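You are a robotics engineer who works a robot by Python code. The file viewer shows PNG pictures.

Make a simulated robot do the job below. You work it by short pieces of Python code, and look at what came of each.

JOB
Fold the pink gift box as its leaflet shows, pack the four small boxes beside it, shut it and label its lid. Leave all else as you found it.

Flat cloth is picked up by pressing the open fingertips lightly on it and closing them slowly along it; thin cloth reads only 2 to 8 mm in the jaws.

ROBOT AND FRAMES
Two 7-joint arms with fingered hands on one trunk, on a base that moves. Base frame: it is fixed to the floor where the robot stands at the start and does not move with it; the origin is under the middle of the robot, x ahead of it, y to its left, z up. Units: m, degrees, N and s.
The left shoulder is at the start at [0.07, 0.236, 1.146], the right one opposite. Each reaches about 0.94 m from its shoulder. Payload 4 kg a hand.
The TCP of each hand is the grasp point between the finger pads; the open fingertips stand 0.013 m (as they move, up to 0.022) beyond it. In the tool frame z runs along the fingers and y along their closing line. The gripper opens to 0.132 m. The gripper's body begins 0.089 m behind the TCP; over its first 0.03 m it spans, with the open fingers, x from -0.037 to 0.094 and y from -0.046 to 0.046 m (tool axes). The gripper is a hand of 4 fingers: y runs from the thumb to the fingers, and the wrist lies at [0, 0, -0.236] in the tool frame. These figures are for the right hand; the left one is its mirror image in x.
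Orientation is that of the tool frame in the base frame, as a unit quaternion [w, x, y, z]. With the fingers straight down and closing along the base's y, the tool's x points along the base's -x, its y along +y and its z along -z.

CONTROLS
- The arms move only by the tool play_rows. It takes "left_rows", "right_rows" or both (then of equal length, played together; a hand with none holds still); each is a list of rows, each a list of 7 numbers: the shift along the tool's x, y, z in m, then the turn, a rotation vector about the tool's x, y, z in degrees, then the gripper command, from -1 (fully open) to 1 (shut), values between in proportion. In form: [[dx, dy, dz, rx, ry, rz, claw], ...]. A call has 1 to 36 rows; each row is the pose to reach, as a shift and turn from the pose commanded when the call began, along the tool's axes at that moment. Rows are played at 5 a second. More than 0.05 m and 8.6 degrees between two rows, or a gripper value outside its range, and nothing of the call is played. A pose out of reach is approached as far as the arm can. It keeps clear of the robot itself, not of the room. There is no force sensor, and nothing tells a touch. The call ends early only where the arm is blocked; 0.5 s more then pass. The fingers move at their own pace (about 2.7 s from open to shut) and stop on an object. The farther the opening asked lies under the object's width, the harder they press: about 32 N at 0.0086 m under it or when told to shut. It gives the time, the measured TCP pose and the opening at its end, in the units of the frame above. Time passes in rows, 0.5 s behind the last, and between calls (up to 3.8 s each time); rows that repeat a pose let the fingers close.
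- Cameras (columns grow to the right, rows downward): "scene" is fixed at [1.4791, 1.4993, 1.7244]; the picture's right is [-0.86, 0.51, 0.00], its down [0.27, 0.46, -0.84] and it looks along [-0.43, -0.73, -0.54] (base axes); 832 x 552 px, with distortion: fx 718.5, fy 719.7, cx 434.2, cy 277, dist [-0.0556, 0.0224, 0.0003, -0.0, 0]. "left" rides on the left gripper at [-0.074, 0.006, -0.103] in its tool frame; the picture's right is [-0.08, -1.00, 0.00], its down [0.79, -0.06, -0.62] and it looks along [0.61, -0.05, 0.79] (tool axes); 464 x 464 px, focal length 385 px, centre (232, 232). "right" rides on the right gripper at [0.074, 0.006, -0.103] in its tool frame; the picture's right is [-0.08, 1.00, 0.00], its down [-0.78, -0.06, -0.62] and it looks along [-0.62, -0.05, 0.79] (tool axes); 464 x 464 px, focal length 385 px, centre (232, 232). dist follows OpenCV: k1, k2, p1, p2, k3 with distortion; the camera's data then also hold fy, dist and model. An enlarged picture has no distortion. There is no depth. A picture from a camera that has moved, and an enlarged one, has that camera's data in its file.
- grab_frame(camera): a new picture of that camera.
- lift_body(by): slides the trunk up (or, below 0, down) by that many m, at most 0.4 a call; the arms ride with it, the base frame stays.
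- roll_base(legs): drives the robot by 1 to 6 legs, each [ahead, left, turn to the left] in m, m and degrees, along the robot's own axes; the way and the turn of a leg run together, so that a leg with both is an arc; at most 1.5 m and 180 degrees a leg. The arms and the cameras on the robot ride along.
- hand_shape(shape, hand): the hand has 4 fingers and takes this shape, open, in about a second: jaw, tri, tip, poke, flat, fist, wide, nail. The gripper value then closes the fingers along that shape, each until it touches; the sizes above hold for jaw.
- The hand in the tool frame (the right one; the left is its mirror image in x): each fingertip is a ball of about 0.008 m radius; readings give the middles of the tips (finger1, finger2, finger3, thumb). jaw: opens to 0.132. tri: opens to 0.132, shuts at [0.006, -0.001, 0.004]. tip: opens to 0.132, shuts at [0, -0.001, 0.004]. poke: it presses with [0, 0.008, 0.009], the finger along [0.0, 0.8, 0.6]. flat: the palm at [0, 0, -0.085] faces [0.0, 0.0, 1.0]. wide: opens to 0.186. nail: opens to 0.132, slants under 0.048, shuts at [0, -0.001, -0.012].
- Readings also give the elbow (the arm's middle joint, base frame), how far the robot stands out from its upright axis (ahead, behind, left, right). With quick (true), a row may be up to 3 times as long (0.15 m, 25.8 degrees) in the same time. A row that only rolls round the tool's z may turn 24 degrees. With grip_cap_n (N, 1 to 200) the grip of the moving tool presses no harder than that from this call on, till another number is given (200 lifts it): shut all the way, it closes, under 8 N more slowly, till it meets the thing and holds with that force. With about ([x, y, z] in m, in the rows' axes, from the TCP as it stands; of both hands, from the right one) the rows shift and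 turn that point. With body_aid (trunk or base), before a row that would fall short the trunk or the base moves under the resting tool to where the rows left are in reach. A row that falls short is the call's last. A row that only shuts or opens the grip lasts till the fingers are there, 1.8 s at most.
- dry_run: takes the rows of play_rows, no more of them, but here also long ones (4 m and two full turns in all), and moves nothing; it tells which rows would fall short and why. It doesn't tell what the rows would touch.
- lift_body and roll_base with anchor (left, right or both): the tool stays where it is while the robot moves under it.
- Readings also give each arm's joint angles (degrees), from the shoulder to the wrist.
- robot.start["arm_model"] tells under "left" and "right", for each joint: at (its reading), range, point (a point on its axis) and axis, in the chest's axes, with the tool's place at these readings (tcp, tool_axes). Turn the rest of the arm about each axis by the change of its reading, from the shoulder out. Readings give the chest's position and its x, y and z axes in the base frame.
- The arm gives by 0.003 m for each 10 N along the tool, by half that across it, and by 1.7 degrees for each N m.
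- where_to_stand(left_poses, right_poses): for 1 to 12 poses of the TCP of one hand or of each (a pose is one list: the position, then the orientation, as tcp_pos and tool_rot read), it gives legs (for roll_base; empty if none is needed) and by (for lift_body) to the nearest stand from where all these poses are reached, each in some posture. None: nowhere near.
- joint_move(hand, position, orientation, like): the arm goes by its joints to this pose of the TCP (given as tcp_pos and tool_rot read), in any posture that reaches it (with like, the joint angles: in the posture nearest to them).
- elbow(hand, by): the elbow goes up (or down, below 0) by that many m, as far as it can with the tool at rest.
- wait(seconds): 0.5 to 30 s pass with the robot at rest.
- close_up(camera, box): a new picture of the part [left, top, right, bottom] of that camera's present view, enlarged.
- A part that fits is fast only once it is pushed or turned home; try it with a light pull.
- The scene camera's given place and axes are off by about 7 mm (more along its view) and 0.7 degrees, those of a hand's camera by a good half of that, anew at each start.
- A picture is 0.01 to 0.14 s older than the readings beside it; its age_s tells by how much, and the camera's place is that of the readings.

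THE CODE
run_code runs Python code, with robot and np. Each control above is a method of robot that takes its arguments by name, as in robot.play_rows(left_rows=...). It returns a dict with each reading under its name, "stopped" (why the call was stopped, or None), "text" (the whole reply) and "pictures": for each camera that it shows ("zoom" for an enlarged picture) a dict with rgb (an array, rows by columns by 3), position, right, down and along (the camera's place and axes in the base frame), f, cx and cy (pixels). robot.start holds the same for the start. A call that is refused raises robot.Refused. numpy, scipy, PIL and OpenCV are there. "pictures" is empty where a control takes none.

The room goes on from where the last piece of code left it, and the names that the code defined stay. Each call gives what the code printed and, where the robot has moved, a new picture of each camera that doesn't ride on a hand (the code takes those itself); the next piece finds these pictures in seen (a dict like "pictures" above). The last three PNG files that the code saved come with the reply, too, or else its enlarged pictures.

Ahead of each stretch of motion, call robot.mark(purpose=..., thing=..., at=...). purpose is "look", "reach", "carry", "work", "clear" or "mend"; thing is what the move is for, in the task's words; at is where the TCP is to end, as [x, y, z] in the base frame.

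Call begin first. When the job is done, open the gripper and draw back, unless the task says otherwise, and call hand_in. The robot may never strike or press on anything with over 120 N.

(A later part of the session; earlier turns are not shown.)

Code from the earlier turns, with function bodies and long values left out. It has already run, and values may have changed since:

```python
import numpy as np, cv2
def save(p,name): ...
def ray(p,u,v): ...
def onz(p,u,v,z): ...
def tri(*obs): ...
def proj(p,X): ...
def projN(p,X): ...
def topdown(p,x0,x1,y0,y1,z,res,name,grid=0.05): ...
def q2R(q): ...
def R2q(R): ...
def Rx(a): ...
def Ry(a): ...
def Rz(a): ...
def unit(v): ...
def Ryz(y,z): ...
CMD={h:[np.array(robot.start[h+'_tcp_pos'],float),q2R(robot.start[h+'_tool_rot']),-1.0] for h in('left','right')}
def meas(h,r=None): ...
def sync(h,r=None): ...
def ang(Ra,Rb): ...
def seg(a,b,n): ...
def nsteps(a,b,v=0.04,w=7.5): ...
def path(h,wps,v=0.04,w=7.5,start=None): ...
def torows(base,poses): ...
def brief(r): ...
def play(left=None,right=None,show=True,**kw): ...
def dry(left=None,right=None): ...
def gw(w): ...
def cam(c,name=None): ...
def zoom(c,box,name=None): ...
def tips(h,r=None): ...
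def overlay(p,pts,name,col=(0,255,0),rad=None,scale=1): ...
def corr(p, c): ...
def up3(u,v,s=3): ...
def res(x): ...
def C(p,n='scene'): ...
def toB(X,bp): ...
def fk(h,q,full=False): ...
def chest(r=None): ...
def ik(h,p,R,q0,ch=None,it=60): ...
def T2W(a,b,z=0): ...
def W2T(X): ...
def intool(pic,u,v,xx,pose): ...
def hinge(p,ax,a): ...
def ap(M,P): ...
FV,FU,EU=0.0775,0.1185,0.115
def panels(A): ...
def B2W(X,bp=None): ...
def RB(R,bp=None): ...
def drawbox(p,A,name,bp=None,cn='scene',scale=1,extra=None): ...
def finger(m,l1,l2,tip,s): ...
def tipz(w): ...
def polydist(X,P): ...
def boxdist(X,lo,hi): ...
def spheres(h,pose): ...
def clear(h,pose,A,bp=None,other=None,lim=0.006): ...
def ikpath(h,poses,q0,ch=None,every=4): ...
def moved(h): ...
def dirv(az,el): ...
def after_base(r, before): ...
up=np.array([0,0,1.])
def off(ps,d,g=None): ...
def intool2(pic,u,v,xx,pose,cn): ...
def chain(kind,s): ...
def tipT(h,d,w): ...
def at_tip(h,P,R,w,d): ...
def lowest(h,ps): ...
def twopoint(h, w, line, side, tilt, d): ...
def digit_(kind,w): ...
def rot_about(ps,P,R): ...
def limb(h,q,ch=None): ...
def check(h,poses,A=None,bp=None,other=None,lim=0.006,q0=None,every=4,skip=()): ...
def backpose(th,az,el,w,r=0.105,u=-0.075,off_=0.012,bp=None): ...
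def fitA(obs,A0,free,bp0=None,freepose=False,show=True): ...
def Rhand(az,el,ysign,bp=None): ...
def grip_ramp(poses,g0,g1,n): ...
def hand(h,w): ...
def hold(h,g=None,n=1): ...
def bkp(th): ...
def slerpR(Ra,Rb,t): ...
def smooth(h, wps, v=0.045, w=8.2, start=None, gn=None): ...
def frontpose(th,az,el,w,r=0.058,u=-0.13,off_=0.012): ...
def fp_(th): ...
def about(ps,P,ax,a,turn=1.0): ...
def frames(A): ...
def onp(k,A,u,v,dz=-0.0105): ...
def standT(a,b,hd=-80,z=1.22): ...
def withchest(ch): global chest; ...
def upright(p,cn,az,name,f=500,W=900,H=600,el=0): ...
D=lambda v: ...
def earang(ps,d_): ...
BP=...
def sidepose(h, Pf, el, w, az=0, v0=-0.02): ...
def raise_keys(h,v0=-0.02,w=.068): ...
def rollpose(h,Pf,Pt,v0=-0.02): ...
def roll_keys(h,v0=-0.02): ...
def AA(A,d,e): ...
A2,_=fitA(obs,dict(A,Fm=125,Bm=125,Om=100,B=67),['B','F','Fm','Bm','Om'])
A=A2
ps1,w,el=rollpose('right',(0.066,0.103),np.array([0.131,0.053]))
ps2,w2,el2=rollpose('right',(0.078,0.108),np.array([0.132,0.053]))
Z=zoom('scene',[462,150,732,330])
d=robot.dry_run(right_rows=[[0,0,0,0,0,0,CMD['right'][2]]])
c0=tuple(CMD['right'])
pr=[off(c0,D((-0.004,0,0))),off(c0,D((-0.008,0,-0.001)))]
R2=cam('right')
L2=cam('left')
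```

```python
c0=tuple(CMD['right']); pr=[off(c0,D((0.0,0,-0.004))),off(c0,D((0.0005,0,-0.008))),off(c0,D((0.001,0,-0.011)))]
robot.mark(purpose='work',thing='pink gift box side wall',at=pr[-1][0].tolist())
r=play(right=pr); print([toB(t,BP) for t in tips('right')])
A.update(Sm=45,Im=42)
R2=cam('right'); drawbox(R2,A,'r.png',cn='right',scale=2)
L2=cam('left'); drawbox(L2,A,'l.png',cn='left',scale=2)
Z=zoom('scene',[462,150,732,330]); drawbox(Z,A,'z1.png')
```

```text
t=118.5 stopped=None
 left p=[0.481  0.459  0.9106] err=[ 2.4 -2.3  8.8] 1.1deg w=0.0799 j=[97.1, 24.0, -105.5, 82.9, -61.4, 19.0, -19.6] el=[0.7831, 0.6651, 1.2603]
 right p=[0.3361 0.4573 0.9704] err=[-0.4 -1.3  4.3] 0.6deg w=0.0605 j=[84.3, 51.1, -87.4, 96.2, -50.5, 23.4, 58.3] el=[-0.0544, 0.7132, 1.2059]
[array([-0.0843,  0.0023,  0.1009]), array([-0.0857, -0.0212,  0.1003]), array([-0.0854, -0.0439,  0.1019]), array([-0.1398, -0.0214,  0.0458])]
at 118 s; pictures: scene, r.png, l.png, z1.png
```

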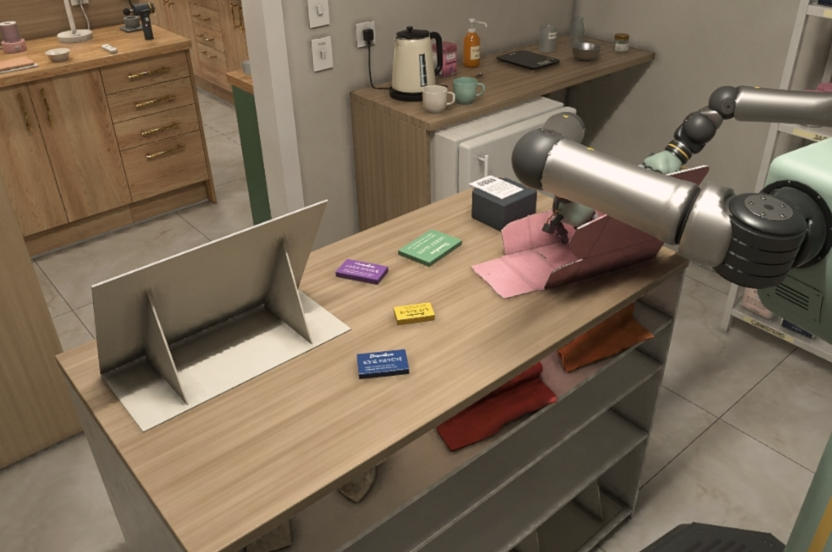

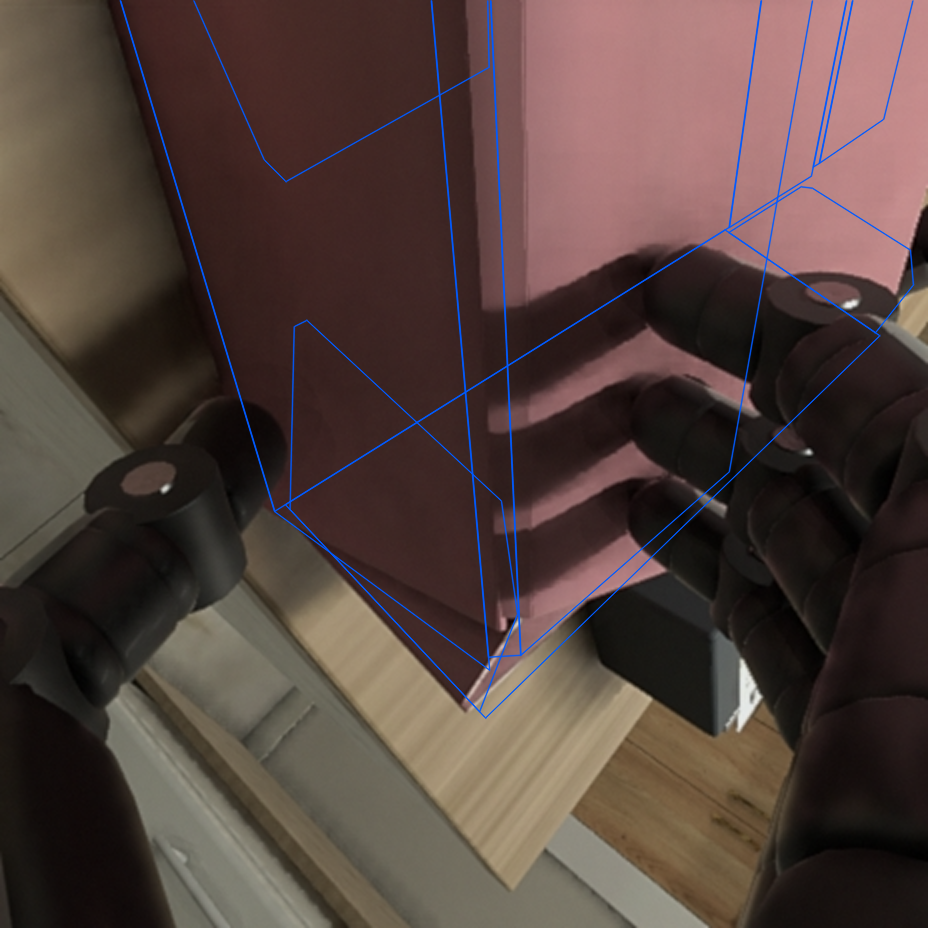

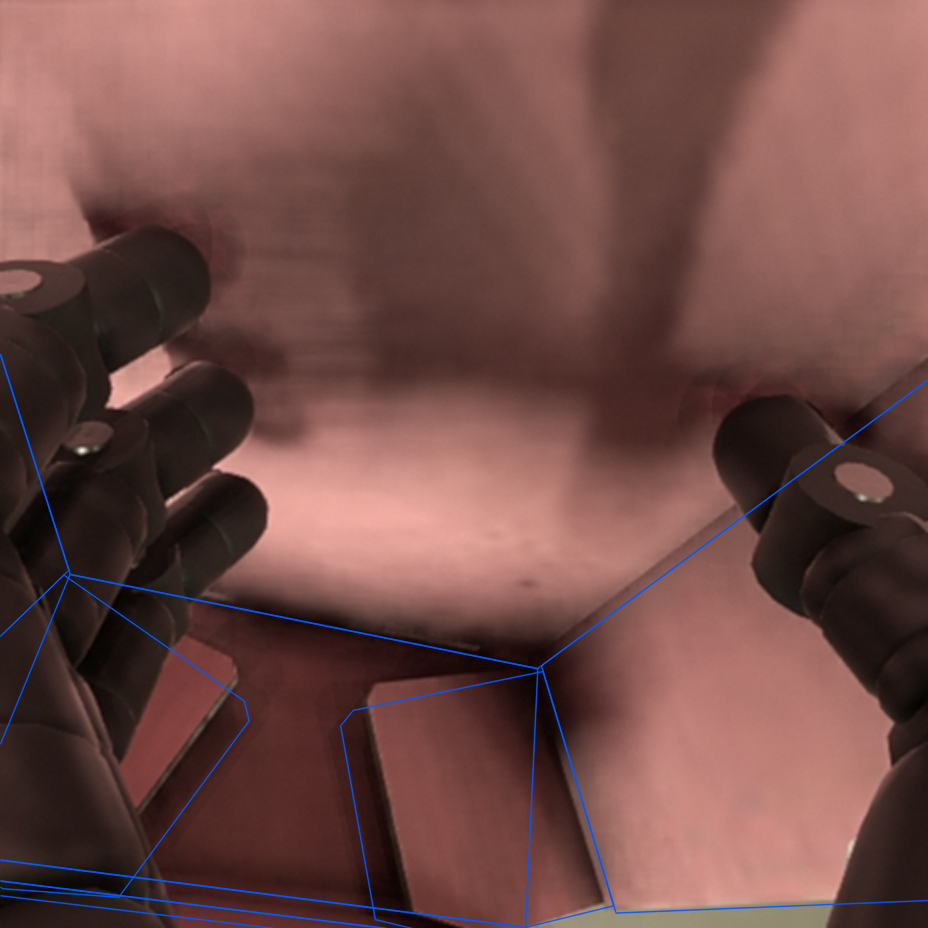

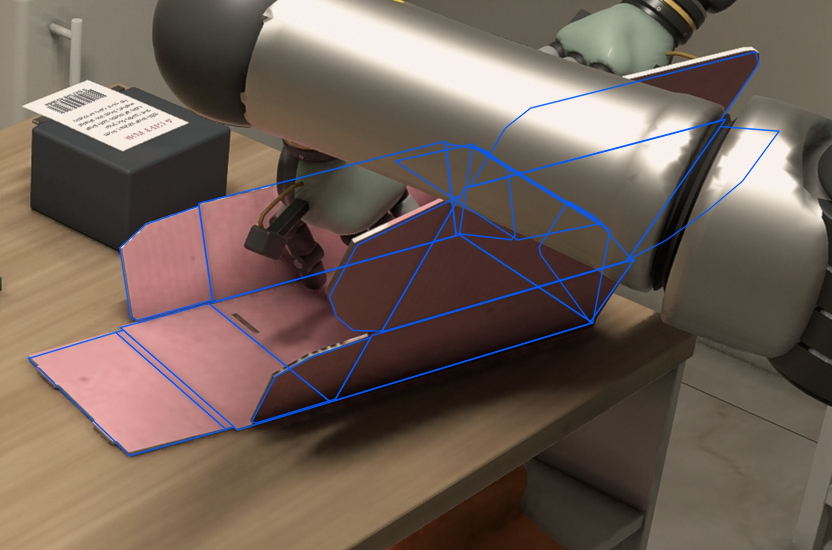

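```python
A.update(Om=94,Sm=38,Im=38,Fm=106,Bm=106,B=67,F=69)
def fine(poses,start,k=4):
    out=[];cur=start
    for p in poses: out+=seg(cur,p,k);cur=p
    return out
def worst(h,poses,A,other=None,lim=0.008,skip=(),start=None,bp=None):
    W={}
    for i,ps in enumerate(fine(poses,start or tuple(CMD[h]))):
        for s in clear(h,ps,A,bp,other,lim):
            k,v=s.split(); 
            if not any(x in k for x in skip) and (k not in W or float(v)<W[k][0]): W[k]=(float(v),round((i+1)/4-1,1))
    return W
def pushed(h,ps,A,ear,lo=-30):
    # ear angle at which the hand is just free of it, coming down from 170, and the part that touches
    X,r,n=spheres(h,ps)
    for a in range(170,lo,-2):
        d=polydist(X,B2W(panels(dict(A,**{ear:a}))[ear]))-r-0.002
        if d.min()<0: 
            j=d.argmin(); M=np.linalg.inv(frames(dict(A,**{ear:a}))[ear]); l=ap(M,[toB(X[j],BP)])[0]; return a,str(n[j]),round(abs(l[0])-EU,3),round(abs(l[1])-FV,3)
    return None
Rm_=(*meas('right'),CMD['right'][2]); wE=.022
KF=[(-16,-38,-50),(10,-40,-50),(40,-42,-50),(70,-46,-50),(100,-51,-50),(125,-57,-50),(146,-63,-50)]
wpF=[at_tip('left',B2W(onp('Fp',{'F':69,'Fp':ps},EU+.057,-(FV+.05))),Rhand(180-az,el,1),wE,'f1') for ps,az,el in KF]
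KBk=[(-16,38,-44),(10,40,-45),(40,43,-46),(70,47,-46),(100,52,-46),(125,57,-46),(146,62,-46)]
wpB=[at_tip('left',B2W(onp('Bp',{'B':67,'Bp':ps},EU+.057,(FV+.05))),Rhand(180-az,el,1),wE,'f3') for ps,az,el in KBk]
qq=[85,45,-88,95,-55,30,50]
for wp_,ear,AA_ in((wpF,'Fp',A),(wpB,'Bp',dict(A,Fp=76))):
    print(worst('left',wp_[1:],AA_,Rm_,0.012,skip=('/'+ear,),start=wp_[0]))
    q=qq
    for ps in wp_:
        q,e,_=ik('left',ps[0],ps[1],q); print(np.round(q).astype(int),'%.3f'%e,pushed('left',ps,AA_,ear))
```

```text
{'thtip/table': (10.0, -0.8)}
[ 83  42 -89  69 -50  17  62] 0.000 (-6, 'f1', np.float64(0.057), np.float64(0.077))
[ 82  48 -87  78 -50  13  66] 0.000 (16, 'f1', np.float64(0.058), np.float64(0.069))
[ 81  52 -85  88 -50   8  72] 0.000 (44, 'f1', np.float64(0.062), np.float64(0.069))
[ 81  55 -83  98 -50   1  80] 0.000 (70, 'f1', np.float64(0.064), np.float64(0.069))
[ 80  54 -83 104 -50  -7  89] 0.000 (98, 'f1tip', np.float64(0.057), np.float64(0.05))
[ 80  50 -83 106 -51 -15  98] 0.000 (124, 'f1tip', np.float64(0.057), np.float64(0.05))
[ 80  46 -83 106 -53 -22 106] 0.000 (144, 'f1tip', np.float64(0.057), np.float64(0.05))
{'th/table': (9.0, -0.8), 'thtip/table': (6.0, -0.8), 'palm/Fp': (10.0, 5.0)}
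[  98   39 -120   76  -78   58  -14] 0.000 (-4, 'f3', np.float64(0.059), np.float64(0.075))
[ 101   32 -127   66  -81   64  -23] 0.000 (18, 'f3', np.float64(0.059), np.float64(0.068))
[ 103   20 -141   57  -81   77  -30] 0.000 (44, 'f3', np.float64(0.063), np.float64(0.068))
[ 104   16 -141   55  -79   78  -30] 0.013 (70, 'f3', np.float64(0.066), np.float64(0.068))
[ 105   13 -141   56  -75   78  -27] 0.020 (98, 'f3tip', np.float64(0.057), np.float64(0.05))
[ 105    9 -141   56  -75   78  -29] 0.023 (124, 'f3tip', np.float64(0.057), np.float64(0.05))
[ 105    7 -141   57  -75   77  -31] 0.023 (144, 'f3tip', np.float64(0.057), np.float64(0.05))
at 118 s; pictures: none, as the robot has not moved
```

```python
KBk=[(-30,22,-40,.044),(-2,24,-40,.046),(30,26,-41,.05),(62,28,-42,.054),(92,31,-42,.06),(118,35,-42,.068),(136,39,-42,.074)]
wpB=[at_tip('left',B2W(onp('Bp',{'B':67,'Bp':ps},EU+rr+.012,(FV+.052))),Rhand(180-az,el,1),wE,'f') for ps,az,el,rr in KBk]
wpB[0]=at_tip('left',B2W(onp('Bp',{'B':67,'Bp':-16},EU+.056,(FV+.052))),Rhand(180-22,-40,1),wE,'f3')
wpB[1]=at_tip('left',B2W(onp('Bp',{'B':67,'Bp':10},EU+.056,(FV+.052))),Rhand(180-24,-40,1),wE,'f3')
wpB[2]=at_tip('left',B2W(onp('Bp',{'B':67,'Bp':40},EU+.056,(FV+.052))),Rhand(180-26,-41,1),wE,'f3')
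wpB[3]=at_tip('left',B2W(onp('Bp',{'B':67,'Bp':68},EU+.058,(FV+.05))),Rhand(180-28,-42,1),wE,'f3')
wpB[4]=at_tip('left',B2W(onp('Bp',{'B':67,'Bp':92},EU+.052,(FV+.047))),Rhand(180-31,-42,1),wE,'f')
wpB[5]=at_tip('left',B2W(onp('Bp',{'B':67,'Bp':122},EU+.044,(FV+.047))),Rhand(180-35,-42,1),wE,'f1')
wpB[6]=at_tip('left',B2W(onp('Bp',{'B':67,'Bp':147},EU+.052,(FV+.047))),Rhand(180-38,-42,1),wE,'f1')
AB=dict(A,Fp=76); print(worst('left',wpB[1:],AB,Rm_,0.015,skip=('/Bp',),start=wpB[0])); q=qq
for ps in fine(wpB[1:],wpB[0],2):
    q,e,_=ik('left',ps[0],ps[1],q); print(np.round(q).astype(int),'%.3f'%e,pushed('left',ps,AB,'Bp'))
c0=tuple(CMD['left'])
toF=smooth('left',[off(c0,0.03*up),(B2W((0.10,-0.02,0.095)),slerpR(c0[1],wpF[0][1],.45),gw(.04)),off(wpF[0],D((0.0,0.03,0.085))),off(wpF[0],D((0.004,-0.006,0.05))),wpF[0]],v=0.04)
print(len(toF),ang(c0[1],wpF[0][1]),worst('left',toF[1:],A,Rm_,0.012,start=toF[0])); check('left',toF,A,other=Rm_,lim=0)
```

```text
{'th/table': (8.0, -0.8), 'thtip/table': (6.0, -0.8), 'th/Fp': (6.0, 4.5), 'palm/Fp': (-1.0, 5.0)}
[  92   51 -108   82  -72   54    3] 0.000 (6, 'f3', np.float64(0.057), np.float64(0.07))
[  94   48 -110   78  -74   56    0] 0.000 (18, 'f3', np.float64(0.06), np.float64(0.07))
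[  95   44 -112   74  -75   58   -3] 0.000 (30, 'f3', np.float64(0.061), np.float64(0.07))
[  97   40 -114   70  -77   61   -5] 0.000 (42, 'f3', np.float64(0.064), np.float64(0.07))
[  97   37 -116   67  -77   62   -6] 0.000 (56, 'f3', np.float64(0.064), np.float64(0.069))
[  98   33 -118   63  -78   64   -8] 0.000 (66, 'f3tip', np.float64(0.063), np.float64(0.059))
[  98   28 -121   59  -77   68   -9] 0.000 (86, 'f3tip', np.float64(0.061), np.float64(0.045))
[  98   23 -125   54  -76   72  -11] 0.000 (100, 'f3tip', np.float64(0.07), np.float64(0.039))
[  98   19 -128   52  -75   75  -11] 0.000 (112, 'f3tip', np.float64(0.077), np.float64(0.036))
[  98   14 -131   49  -73   79  -10] 0.000 (122, 'f2tip', np.float64(0.066), np.float64(0.04))
[  98   13 -131   50  -73   78  -10] 0.000 (134, 'f1tip', np.float64(0.047), np.float64(0.047))
[  98   12 -130   50  -72   78  -10] 0.000 (146, 'f1tip', np.float64(0.052), np.float64(0.047))
17 112.0288807355873 {'f1/Fp': (6.0, 15.0), 'f1tip/Fp': (12.0, 14.8), 'thtip/table': (8.0, 15.0)}
l 0 [  99   24 -104   82  -63   22  -18]  []
l 4 [ 96  36 -95  86 -65  23   7]  []
l 8 [ 92  46 -88  87 -63  21  33]  []
l 12 [ 88  49 -83  83 -61  17  57]  []
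l 16 [ 81  42 -85  68 -53  15  60]  []
at 118 s; pictures: none, as the robot has not moved
```

```python
robot.mark(purpose='reach',thing='pink gift box front ear',at=wpF[0][0].tolist())
r=play(left=toF); print([toB(t,BP) for t in tips('left')])
L2=cam('left'); drawbox(L2,A,'l.png',cn='left',scale=2)
Z=zoom('scene',[462,150,732,330]); drawbox(Z,A,'z1.png',extra=tips('left'))
```

```text
t=123.1 stopped=None
 left p=[0.6403 0.328  0.9218] err=[ 1.7 -2.6 -1. ] 0.3deg w=0.0216 j=[81.5, 43.0, -85.0, 70.4, -52.3, 15.1, 61.2] el=[0.8783, 0.724, 1.1876]
 right p=[0.3367 0.4575 0.9661] err=[ 0.2 -1.1  0. ] 0.2deg w=0.0592 j=[85.5, 51.3, -88.8, 96.8, -49.8, 23.6, 59.0] el=[-0.0593, 0.7152, 1.2077]
[array([ 0.1686, -0.1223,  0.0362]), array([ 0.183 , -0.1398,  0.037 ]), array([ 0.1975, -0.158 ,  0.036 ]), array([ 0.207 , -0.1215,  0.0123])]
at 123 s; pictures: scene, l.png, z1.png
```

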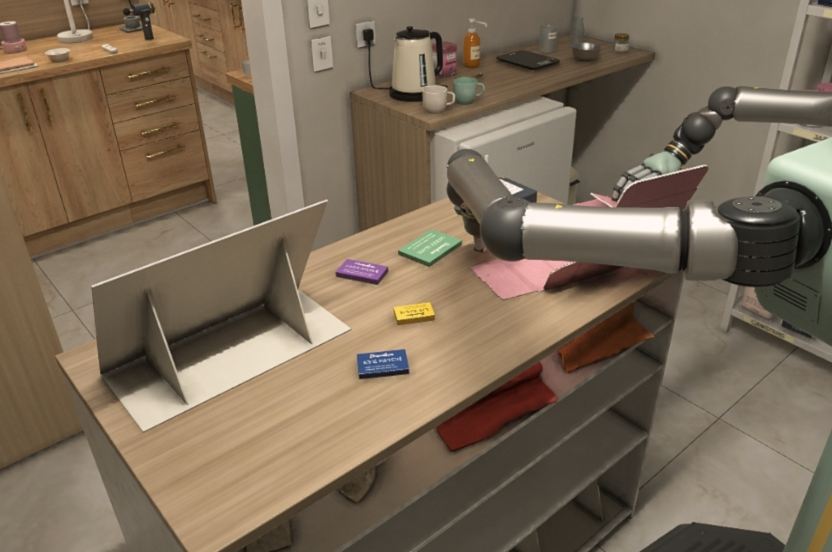

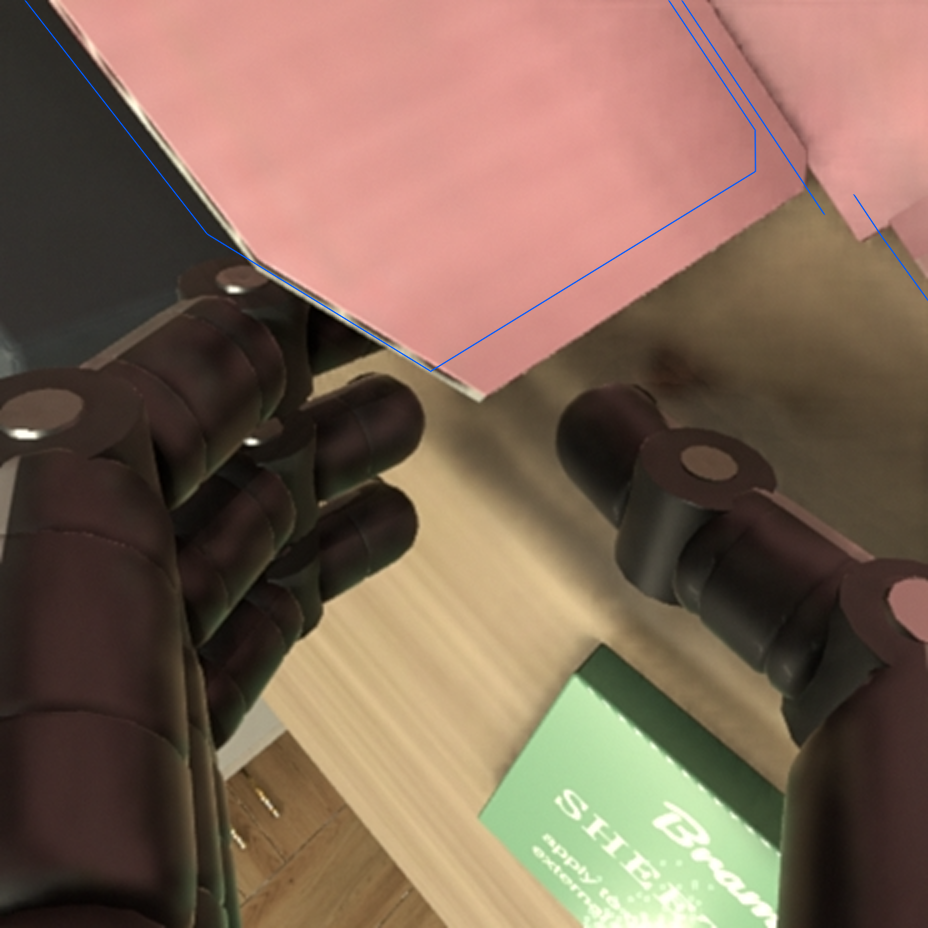

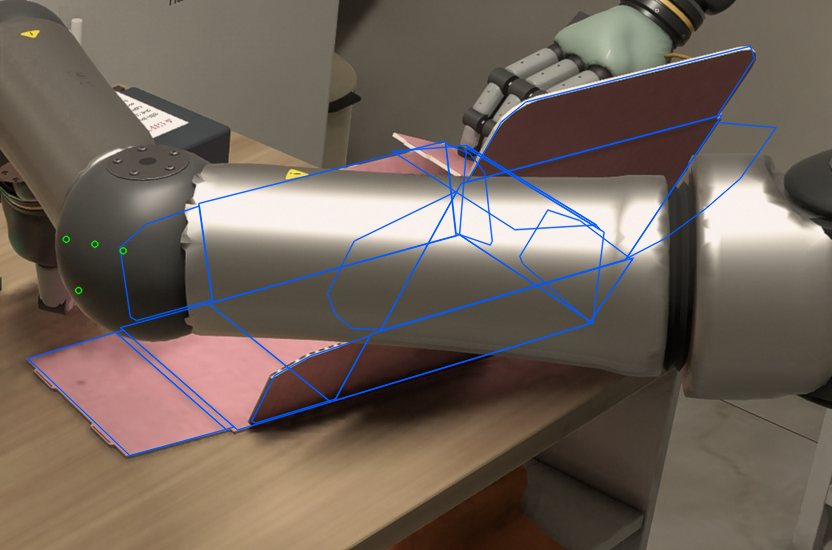

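```python
R2=cam('right'); Zs=zoom('scene',[575,165,667,226],'z1.png')
A2,_=fitA([('scene',Z,'Im',1,394,134),('right',R2,'Om',1,*up3(505,628,2))],A,['Om','Im'])
drawbox(R2,A2,'r.png',cn='right',scale=2,extra=tips('right')); drawbox(Zs,A2,'z1.png',extra=tips('right'))
print([toB(t,BP) for t in tips('right')],clear('right',(*meas('right'),CMD['right'][2]),A2,lim=0.012)); print(panels(A2)['Im'],panels(A2)['Fm'])
```

```text
{'Om': 96.4, 'Im': 24.4} [ 0.4528  0.4706  0.8937 -3.9838] res mm [0.3 0.1 6.4 5.3]
[array([-0.0849,  0.0023,  0.0966]), array([-0.0852, -0.0215,  0.0955]), array([-0.0849, -0.0442,  0.0963]), array([-0.1394, -0.0211,  0.0416])] ['f1tip/Im -2', 'f2tip/Im -2', 'f3tip/Im -2']
[[-0.1052 -0.0733  0.0821]
 [-0.0347 -0.0706  0.1095]
 [-0.0347  0.0706  0.1095]
 [-0.1052  0.0733  0.0821]] [[-0.115  -0.0782  0.0019]
 [-0.0965 -0.0181  0.0249]
 [-0.0952 -0.0152  0.0301]
 [-0.0952 -0.0341  0.0796]
 [-0.102  -0.0605  0.0826]
 [-0.115  -0.1042  0.0696]]
at 123 s; pictures: r.png, z1.png
```

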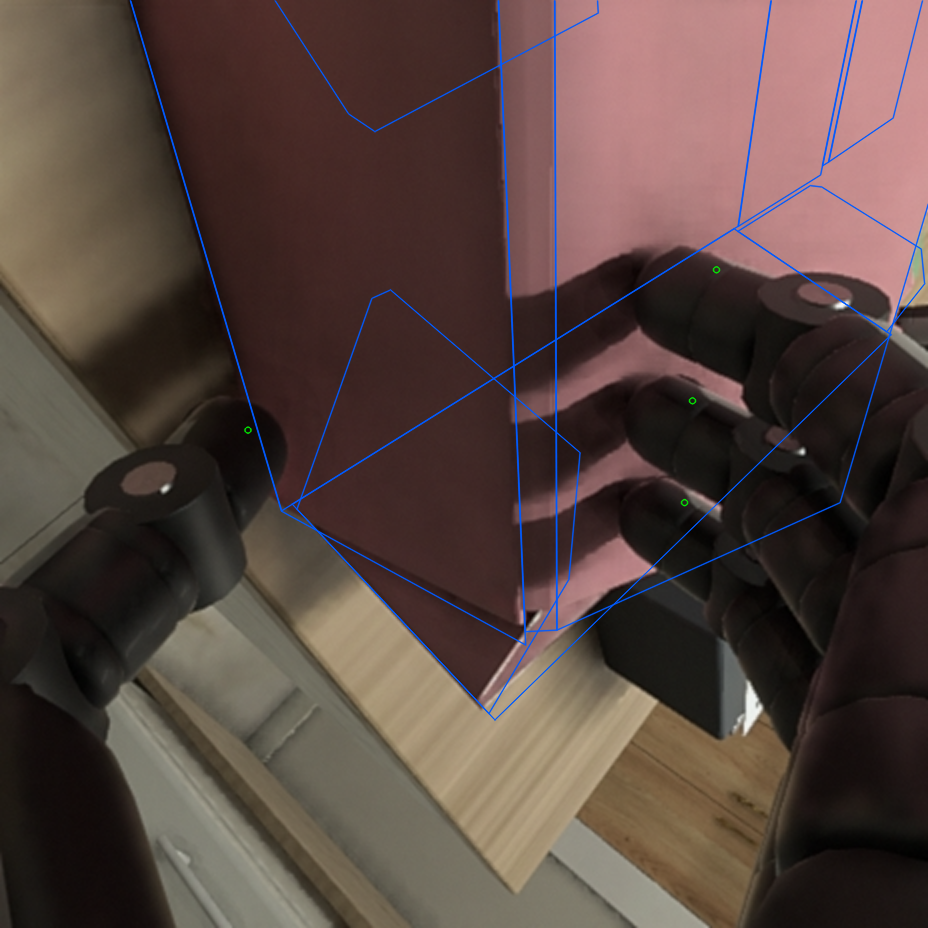

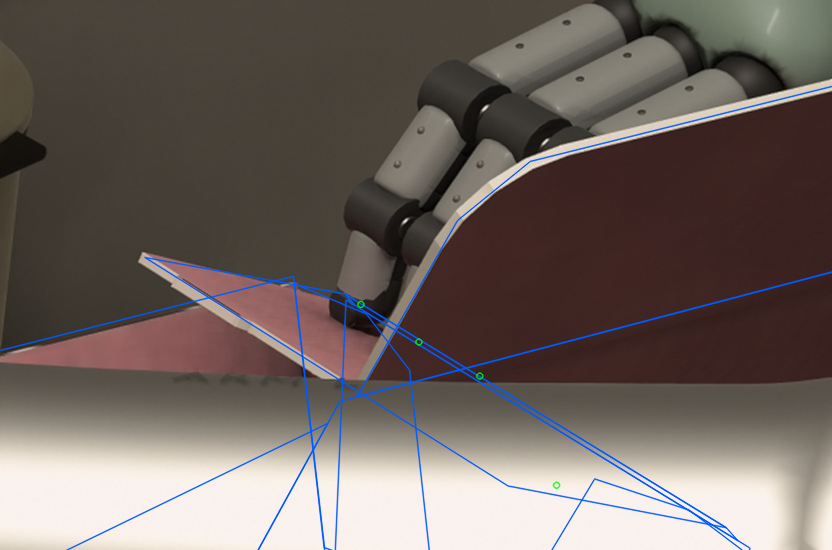

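```python
A=A2; c0=tuple(CMD['right']); tgt=off(c0,D((0.011,0,-0.008)))
robot.mark(purpose='work',thing='pink gift box side wall',at=tgt[0].tolist())
r=play(right=path('right',[tgt],v=0.005)+[tgt]*2); print([toB(t,BP) for t in tips('right')])
R2=cam('right'); drawbox(R2,dict(A,Om=99,Sm=45,Im=36,Fm=128,Bm=128),'r.png',cn='right',scale=2,extra=tips('right'))
Zs=zoom('scene',[575,165,667,226]); drawbox(Zs,dict(A,Om=99,Sm=45,Im=36,Fm=128,Bm=128),'z1.png',extra=tips('right'))
```

```text
t=124.6 stopped=None
 left p=[0.64   0.3283 0.922 ] err=[ 1.4 -2.3 -0.8] 0.2deg w=0.0216 j=[81.4, 42.9, -85.0, 70.4, -52.3, 15.1, 61.2] el=[0.8783, 0.724, 1.1876]
 right p=[0.3464 0.4563 0.9607] err=[-1.1 -1.6  2.6] 0.5deg w=0.0597 j=[84.5, 50.1, -88.7, 96.4, -48.9, 22.5, 59.3] el=[-0.0549, 0.7091, 1.2033]
[array([-0.0752,  0.0018,  0.0912]), array([-0.074 , -0.022 ,  0.0896]), array([-0.0747, -0.0446,  0.0909]), array([-0.1295, -0.0216,  0.0361])]
at 125 s; pictures: scene, r.png, z1.png
```

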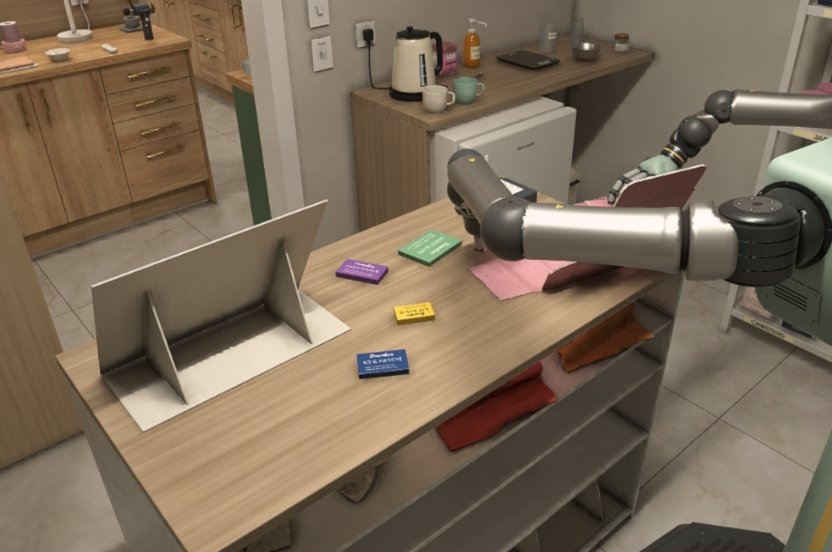

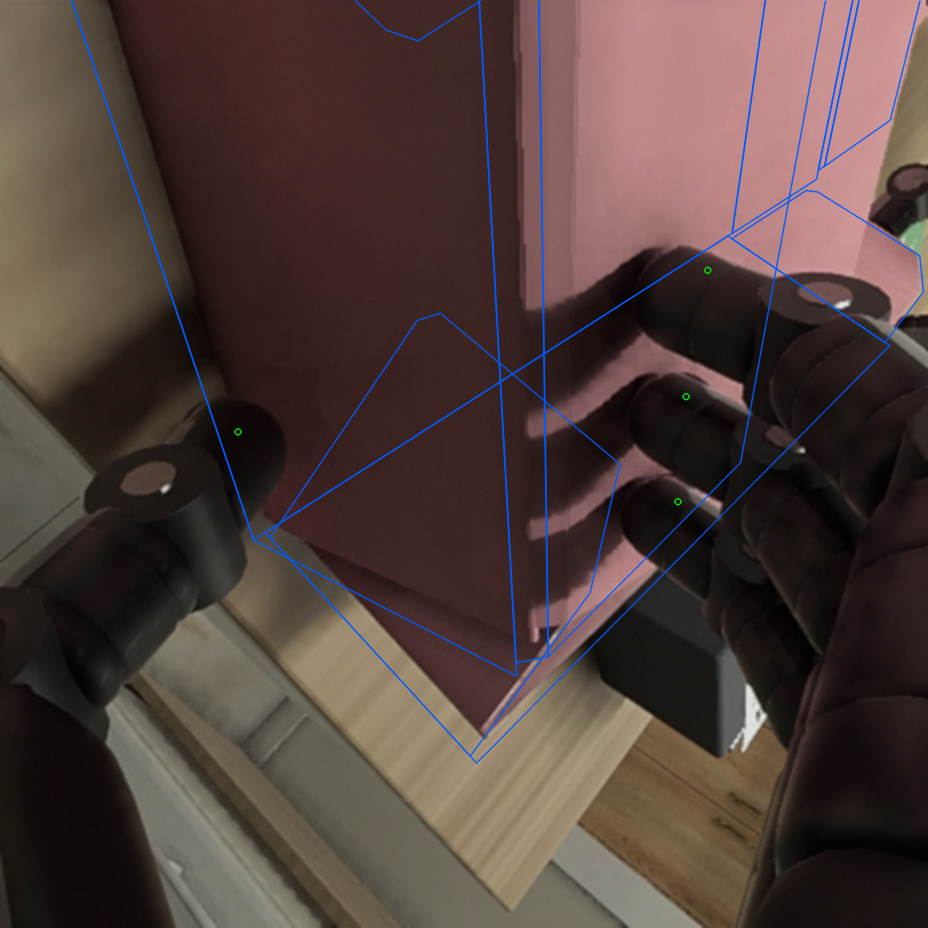

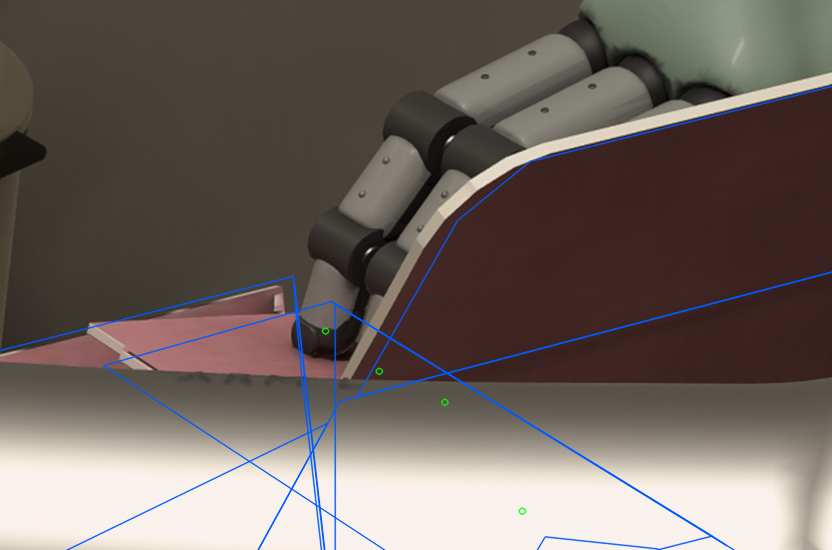

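```python
tgt=off(CMD['right'],D((0,0,-0.005)))
r=play(right=path('right',[tgt],v=0.003)+[tgt]*3); print([toB(t,BP) for t in tips('right')])
Z=zoom('scene',[462,150,732,330],'z1.png'); L2=cam('left'); drawbox(L2,A,'l.png',cn='left',scale=2)
```

```text
t=125.7 stopped=None
 left p=[0.6391 0.3319 0.9229] err=[0.5 1.3 0.1] 0.2deg w=0.0216 j=[81.4, 42.9, -85.1, 70.2, -52.3, 15.1, 61.1] el=[0.8772, 0.7254, 1.1847]
 right p=[0.3476 0.4558 0.9576] err=[ 0.1 -2.1  4.5] 1.0deg w=0.0600 j=[83.9, 49.8, -88.7, 95.7, -48.4, 23.0, 58.6] el=[-0.0496, 0.7091, 1.2007]
[array([-0.0739,  0.0012,  0.0882]), array([-0.0744, -0.022 ,  0.0881]), array([-0.073 , -0.0449,  0.0882]), array([-0.1279, -0.0222,  0.0328])]
at 126 s; pictures: scene, z1.png, l.png
```

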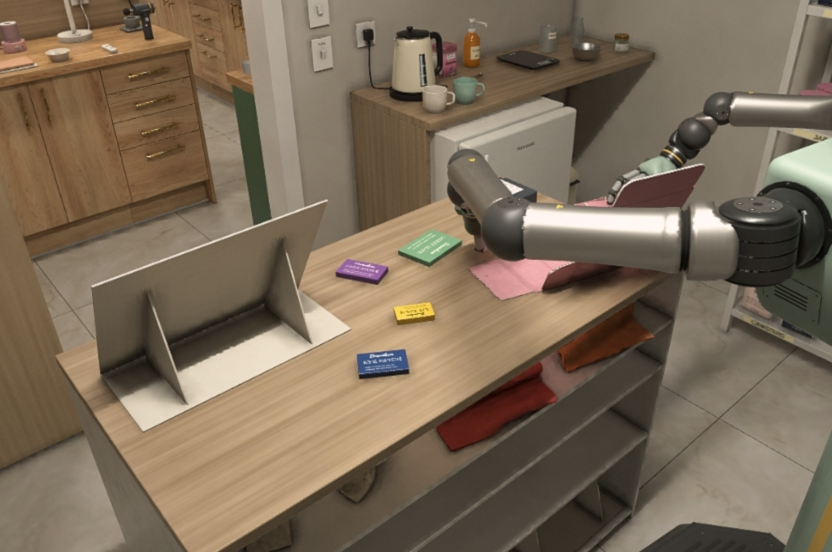

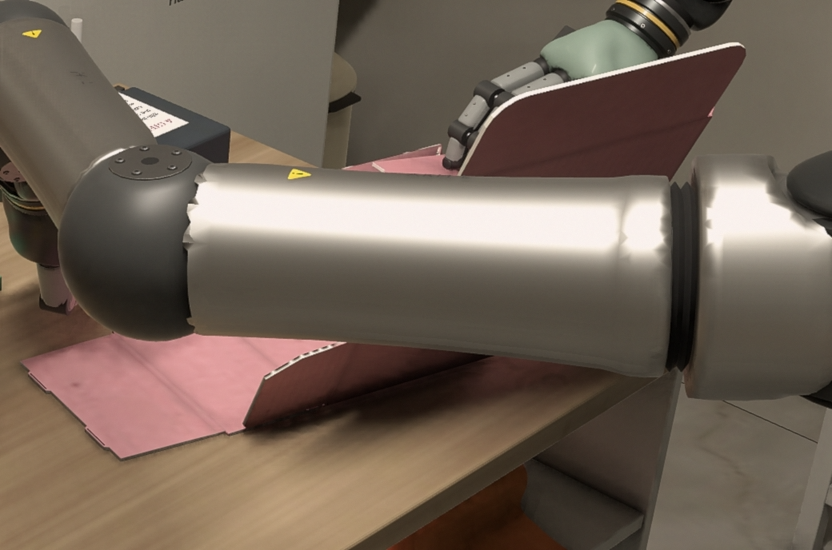

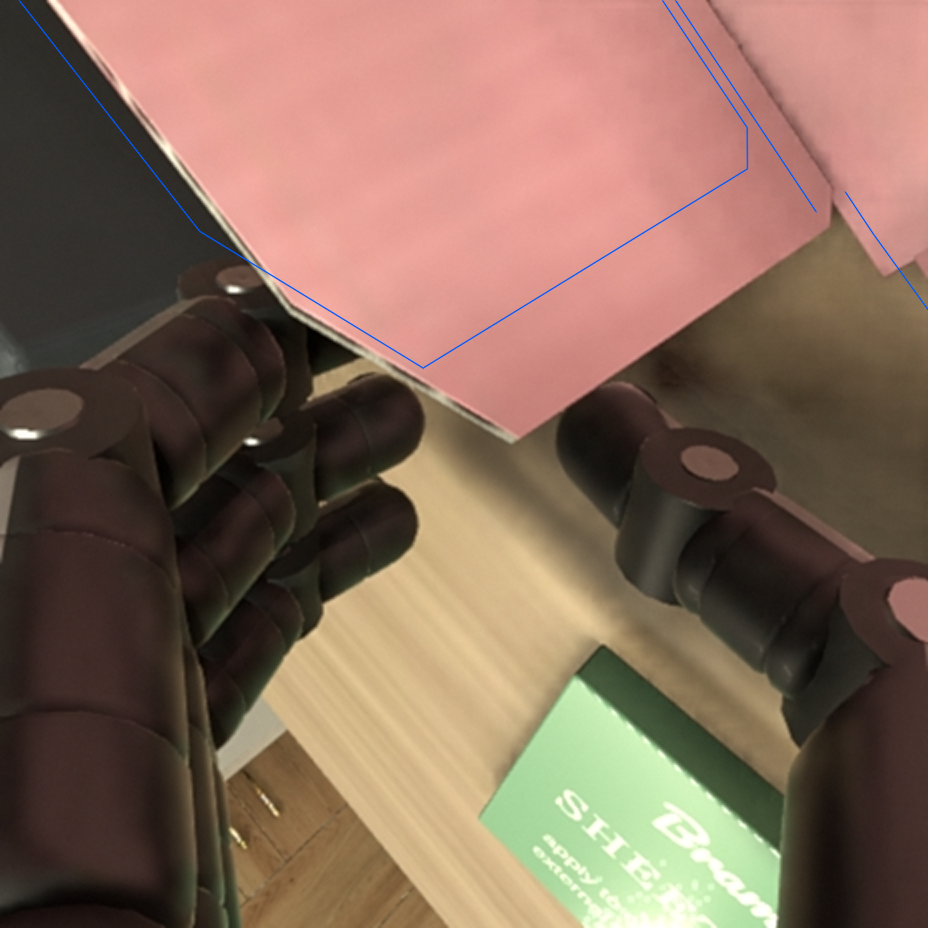

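```python
A,BP=fitA([('scene',Z,'Ip',1,21,360),('scene',Z,'Ip',2,121,457),('scene',Z,'Op',2,227,433),('scene',Z,'Bp',3,265,377),('scene',Z,'T',4,738,44),('left',L2,'Fp',3,*up3(513,438,2)),('left',L2,'Fp',2,*up3(829,226,2)),('left',L2,'Op',1,*up3(885,275,2))],A,['B','F'],freepose=True)
A.update(Om=102,Sm=45,Im=38,Fm=132,Bm=132)
wpF=[at_tip('left',B2W(onp('Fp',{'F':A['F'],'Fp':ps},EU+.058,-(FV+.05))),Rhand(180-az,el,1),wE,'f1') for ps,az,el in KF]
pl_=smooth('left',wpF,v=0.02); print(len(pl_),worst('left',pl_,A,(*meas('right'),CMD['right'][2]),0.008,skip=('f1/Fp','f1tip/Fp')))
robot.mark(purpose='work',thing='pink gift box front ear',at=pl_[-1][0].tolist())
r=play(left=pl_+[pl_[-1]]*6)
L2=cam('left'); drawbox(L2,dict(A,Fp=146),'l.png',cn='left',scale=2)
Z=zoom('scene',[462,150,732,330]); drawbox(Z,dict(A,Fp=146),'z1.png')
```

```text
{'B': 67.5, 'F': 74.0} [ 0.4632  0.4698  0.8937 -3.0859] res mm [-3.3  3.7  0.   3.8  1.   1.6  0.1  2.1 -0.7  0.2  0.3 -0.4 -3.1  0.4  0.  -1.1]
10 {'f2/Fp': (5.0, 1.8), 'f2tip/Fp': (-7.0, 2.2), 'f3tip/Fp': (-1.0, 3.5)}
t=129.9 stopped=None
 left p=[0.5633 0.4175 0.9459] err=[ 1.4 -0.6  1.2] 0.1deg w=0.0222 j=[76.8, 48.4, -79.5, 109.0, -54.7, -23.7, 106.2] el=[0.9029, 0.7513, 1.1763]
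 right p=[0.3492 0.4554 0.9576] err=[ 1.7 -2.5  4.5] 1.0deg w=0.0591 j=[83.8, 49.6, -88.8, 95.4, -48.3, 23.1, 58.4] el=[-0.0522, 0.7067, 1.202]
at 130 s; pictures: scene, l.png, z1.png
```

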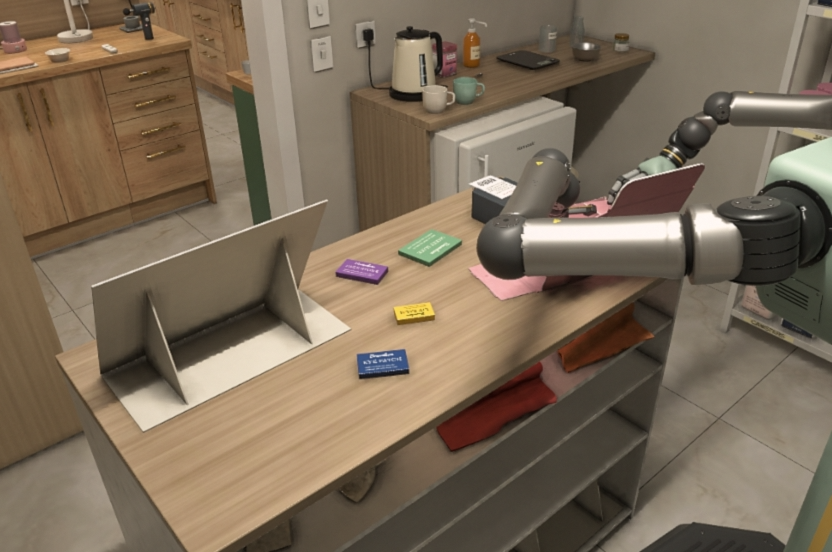

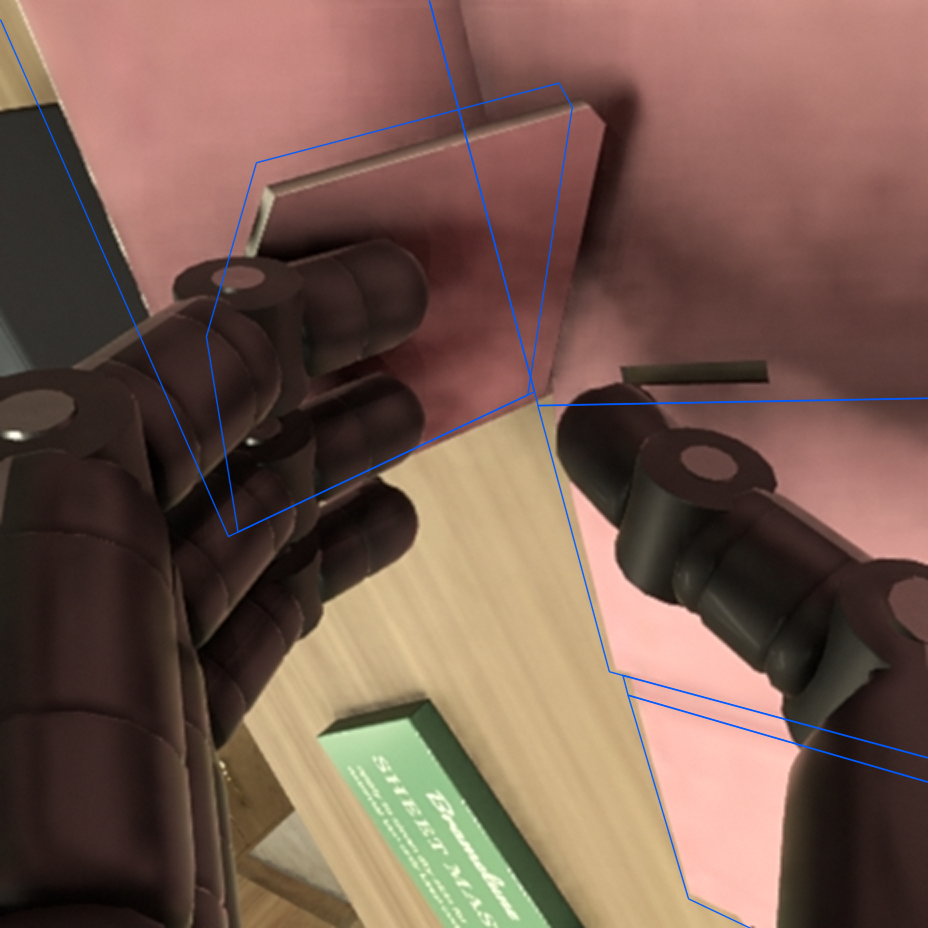

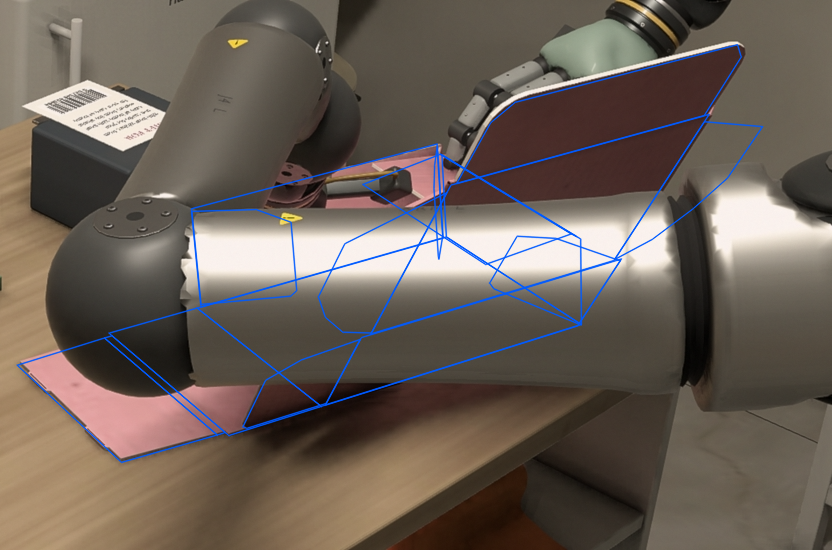

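```python
A['Fp']=78
def backear(A):
    th=A['B']; S=[(-16,.056,.052,22,-40,'f3'),(10,.056,.052,24,-41,'f3'),(40,.056,.052,26,-42,'f3'),(68,.058,.05,28,-44,'f3'),(92,.052,.047,30,-46,'f'),(122,.045,.047,32,-48,'f1'),(147,.053,.047,34,-49,'f1')]
    return [at_tip('left',B2W(onp('Bp',{'B':th,'Bp':ps},EU+rr,FV+hh)),Rhand(180-az,el,1),wE,d_) for ps,rr,hh,az,el,d_ in S]
wpB=backear(A); Rm_=(*meas('right'),CMD['right'][2])
via=[wpF[5],off(wpF[4],D((0.012,0.012,0.003))),(B2W((0.20,0.01,0.05)),Rhand(205,-46,1),None),(B2W((0.255,0.10,0.045)),Rhand(172,-41,1),None),off(wpB[0],D((0.035,0.012,0.006))),wpB[0]]
toB_=smooth('left',via,v=0.04); print(len(toB_),worst('left',toB_[2:],A,Rm_,0.012,start=toB_[1]))
swB=smooth('left',wpB[1:],v=0.02,start=wpB[0]); print(len(swB),worst('left',swB,A,Rm_,0.012,skip=('/Bp',),start=wpB[0]))
q=check('left',toB_+swB,{'B':A['B']},lim=-1,every=5); print([pushed('left',p,A,'Bp') for p in swB[-5:]])
d=robot.dry_run(left_rows=torows(CMD['left'],toB_+swB)); print(d['text'][:200])
```

```text
12 {'f1/Fp': (7.0, -0.8), 'f1tip/Fp': (2.0, -0.8), 'thtip/table': (4.0, 9.0), 'th/table': (6.0, 9.0), 'f3/Bp': (6.0, 9.0)}
10 {'th/table': (7.0, -0.8), 'thtip/table': (5.0, -0.8), 'th/Fp': (8.0, 8.5)}
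l 0 [ 77  54 -79 109 -52 -14  96]  []
l 5 [ 78  64 -82  93 -56  28  47]  []
l 10 [ 87  58 -99  84 -80  50  -2]  []
l 15 [  96   38 -111   66  -82   58   -8]  []
l 20 [  96   23 -112   57  -80   57   -6]  []
l 21 [  96   23 -109   60  -79   54   -3]  []
[(90, 'f3tip', np.float64(0.065), np.float64(0.042)), (104, 'f3tip', np.float64(0.073), np.float64(0.038)), (112, 'f2tip', np.float64(0.061), np.float64(0.042)), (126, 'f1tip', np.float64(0.047), np.float64(0.047)), (146, 'f1tip', np.float64(0.053), np.float64(0.047))]
every row is in reach
left fingertips at the last pose, as now bent (base frame): [[0.543, 0.526, 0.951], [0.529, 0.508, 0.951], [0.516, 0.489, 0.951], [0.553, 0.49, 0.926]]
at 130 s; pictures: scene
```

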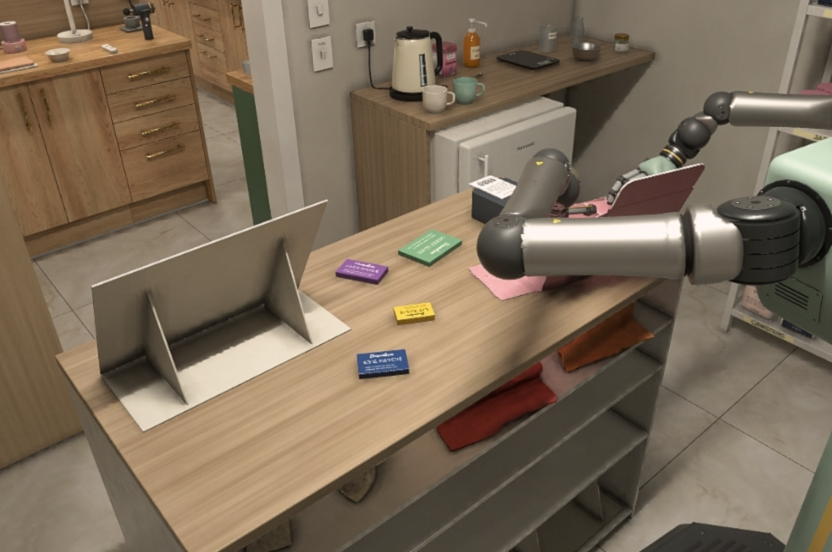

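```python
wpB[0]=off(wpB[0],0.004*up); via[-1]=wpB[0]; via[-2]=off(wpB[0],D((0.035,0.012,0.005)))
toB_=smooth('left',via,v=0.04); swB=smooth('left',wpB[1:],v=0.02,start=wpB[0])
robot.mark(purpose='work',thing='pink gift box back ear',at=swB[-1][0].tolist())
r=play(left=toB_+swB+[swB[-1]]*6)
L2=cam('left'); drawbox(L2,dict(A,Bp=146),'l.png',cn='left',scale=2)
Z=zoom('scene',[462,150,732,330]); drawbox(Z,dict(A,Bp=146),'z1.png')
```

```text
t=136.4 stopped=None
 left p=[0.5449 0.4975 0.9422] err=[ 2.1  0.2 -0.7] 0.2deg w=0.0221 j=[100.1, 24.2, -116.9, 66.5, -68.4, 58.2, 5.7] el=[0.7856, 0.668, 1.2673]
 right p=[0.3487 0.4546 0.9577] err=[ 1.2 -3.3  4.6] 0.9deg w=0.0590 j=[84.1, 49.7, -88.7, 95.8, -48.6, 22.8, 59.0] el=[-0.0495, 0.7095, 1.1998]
at 136 s; pictures: scene, l.png, z1.png
```

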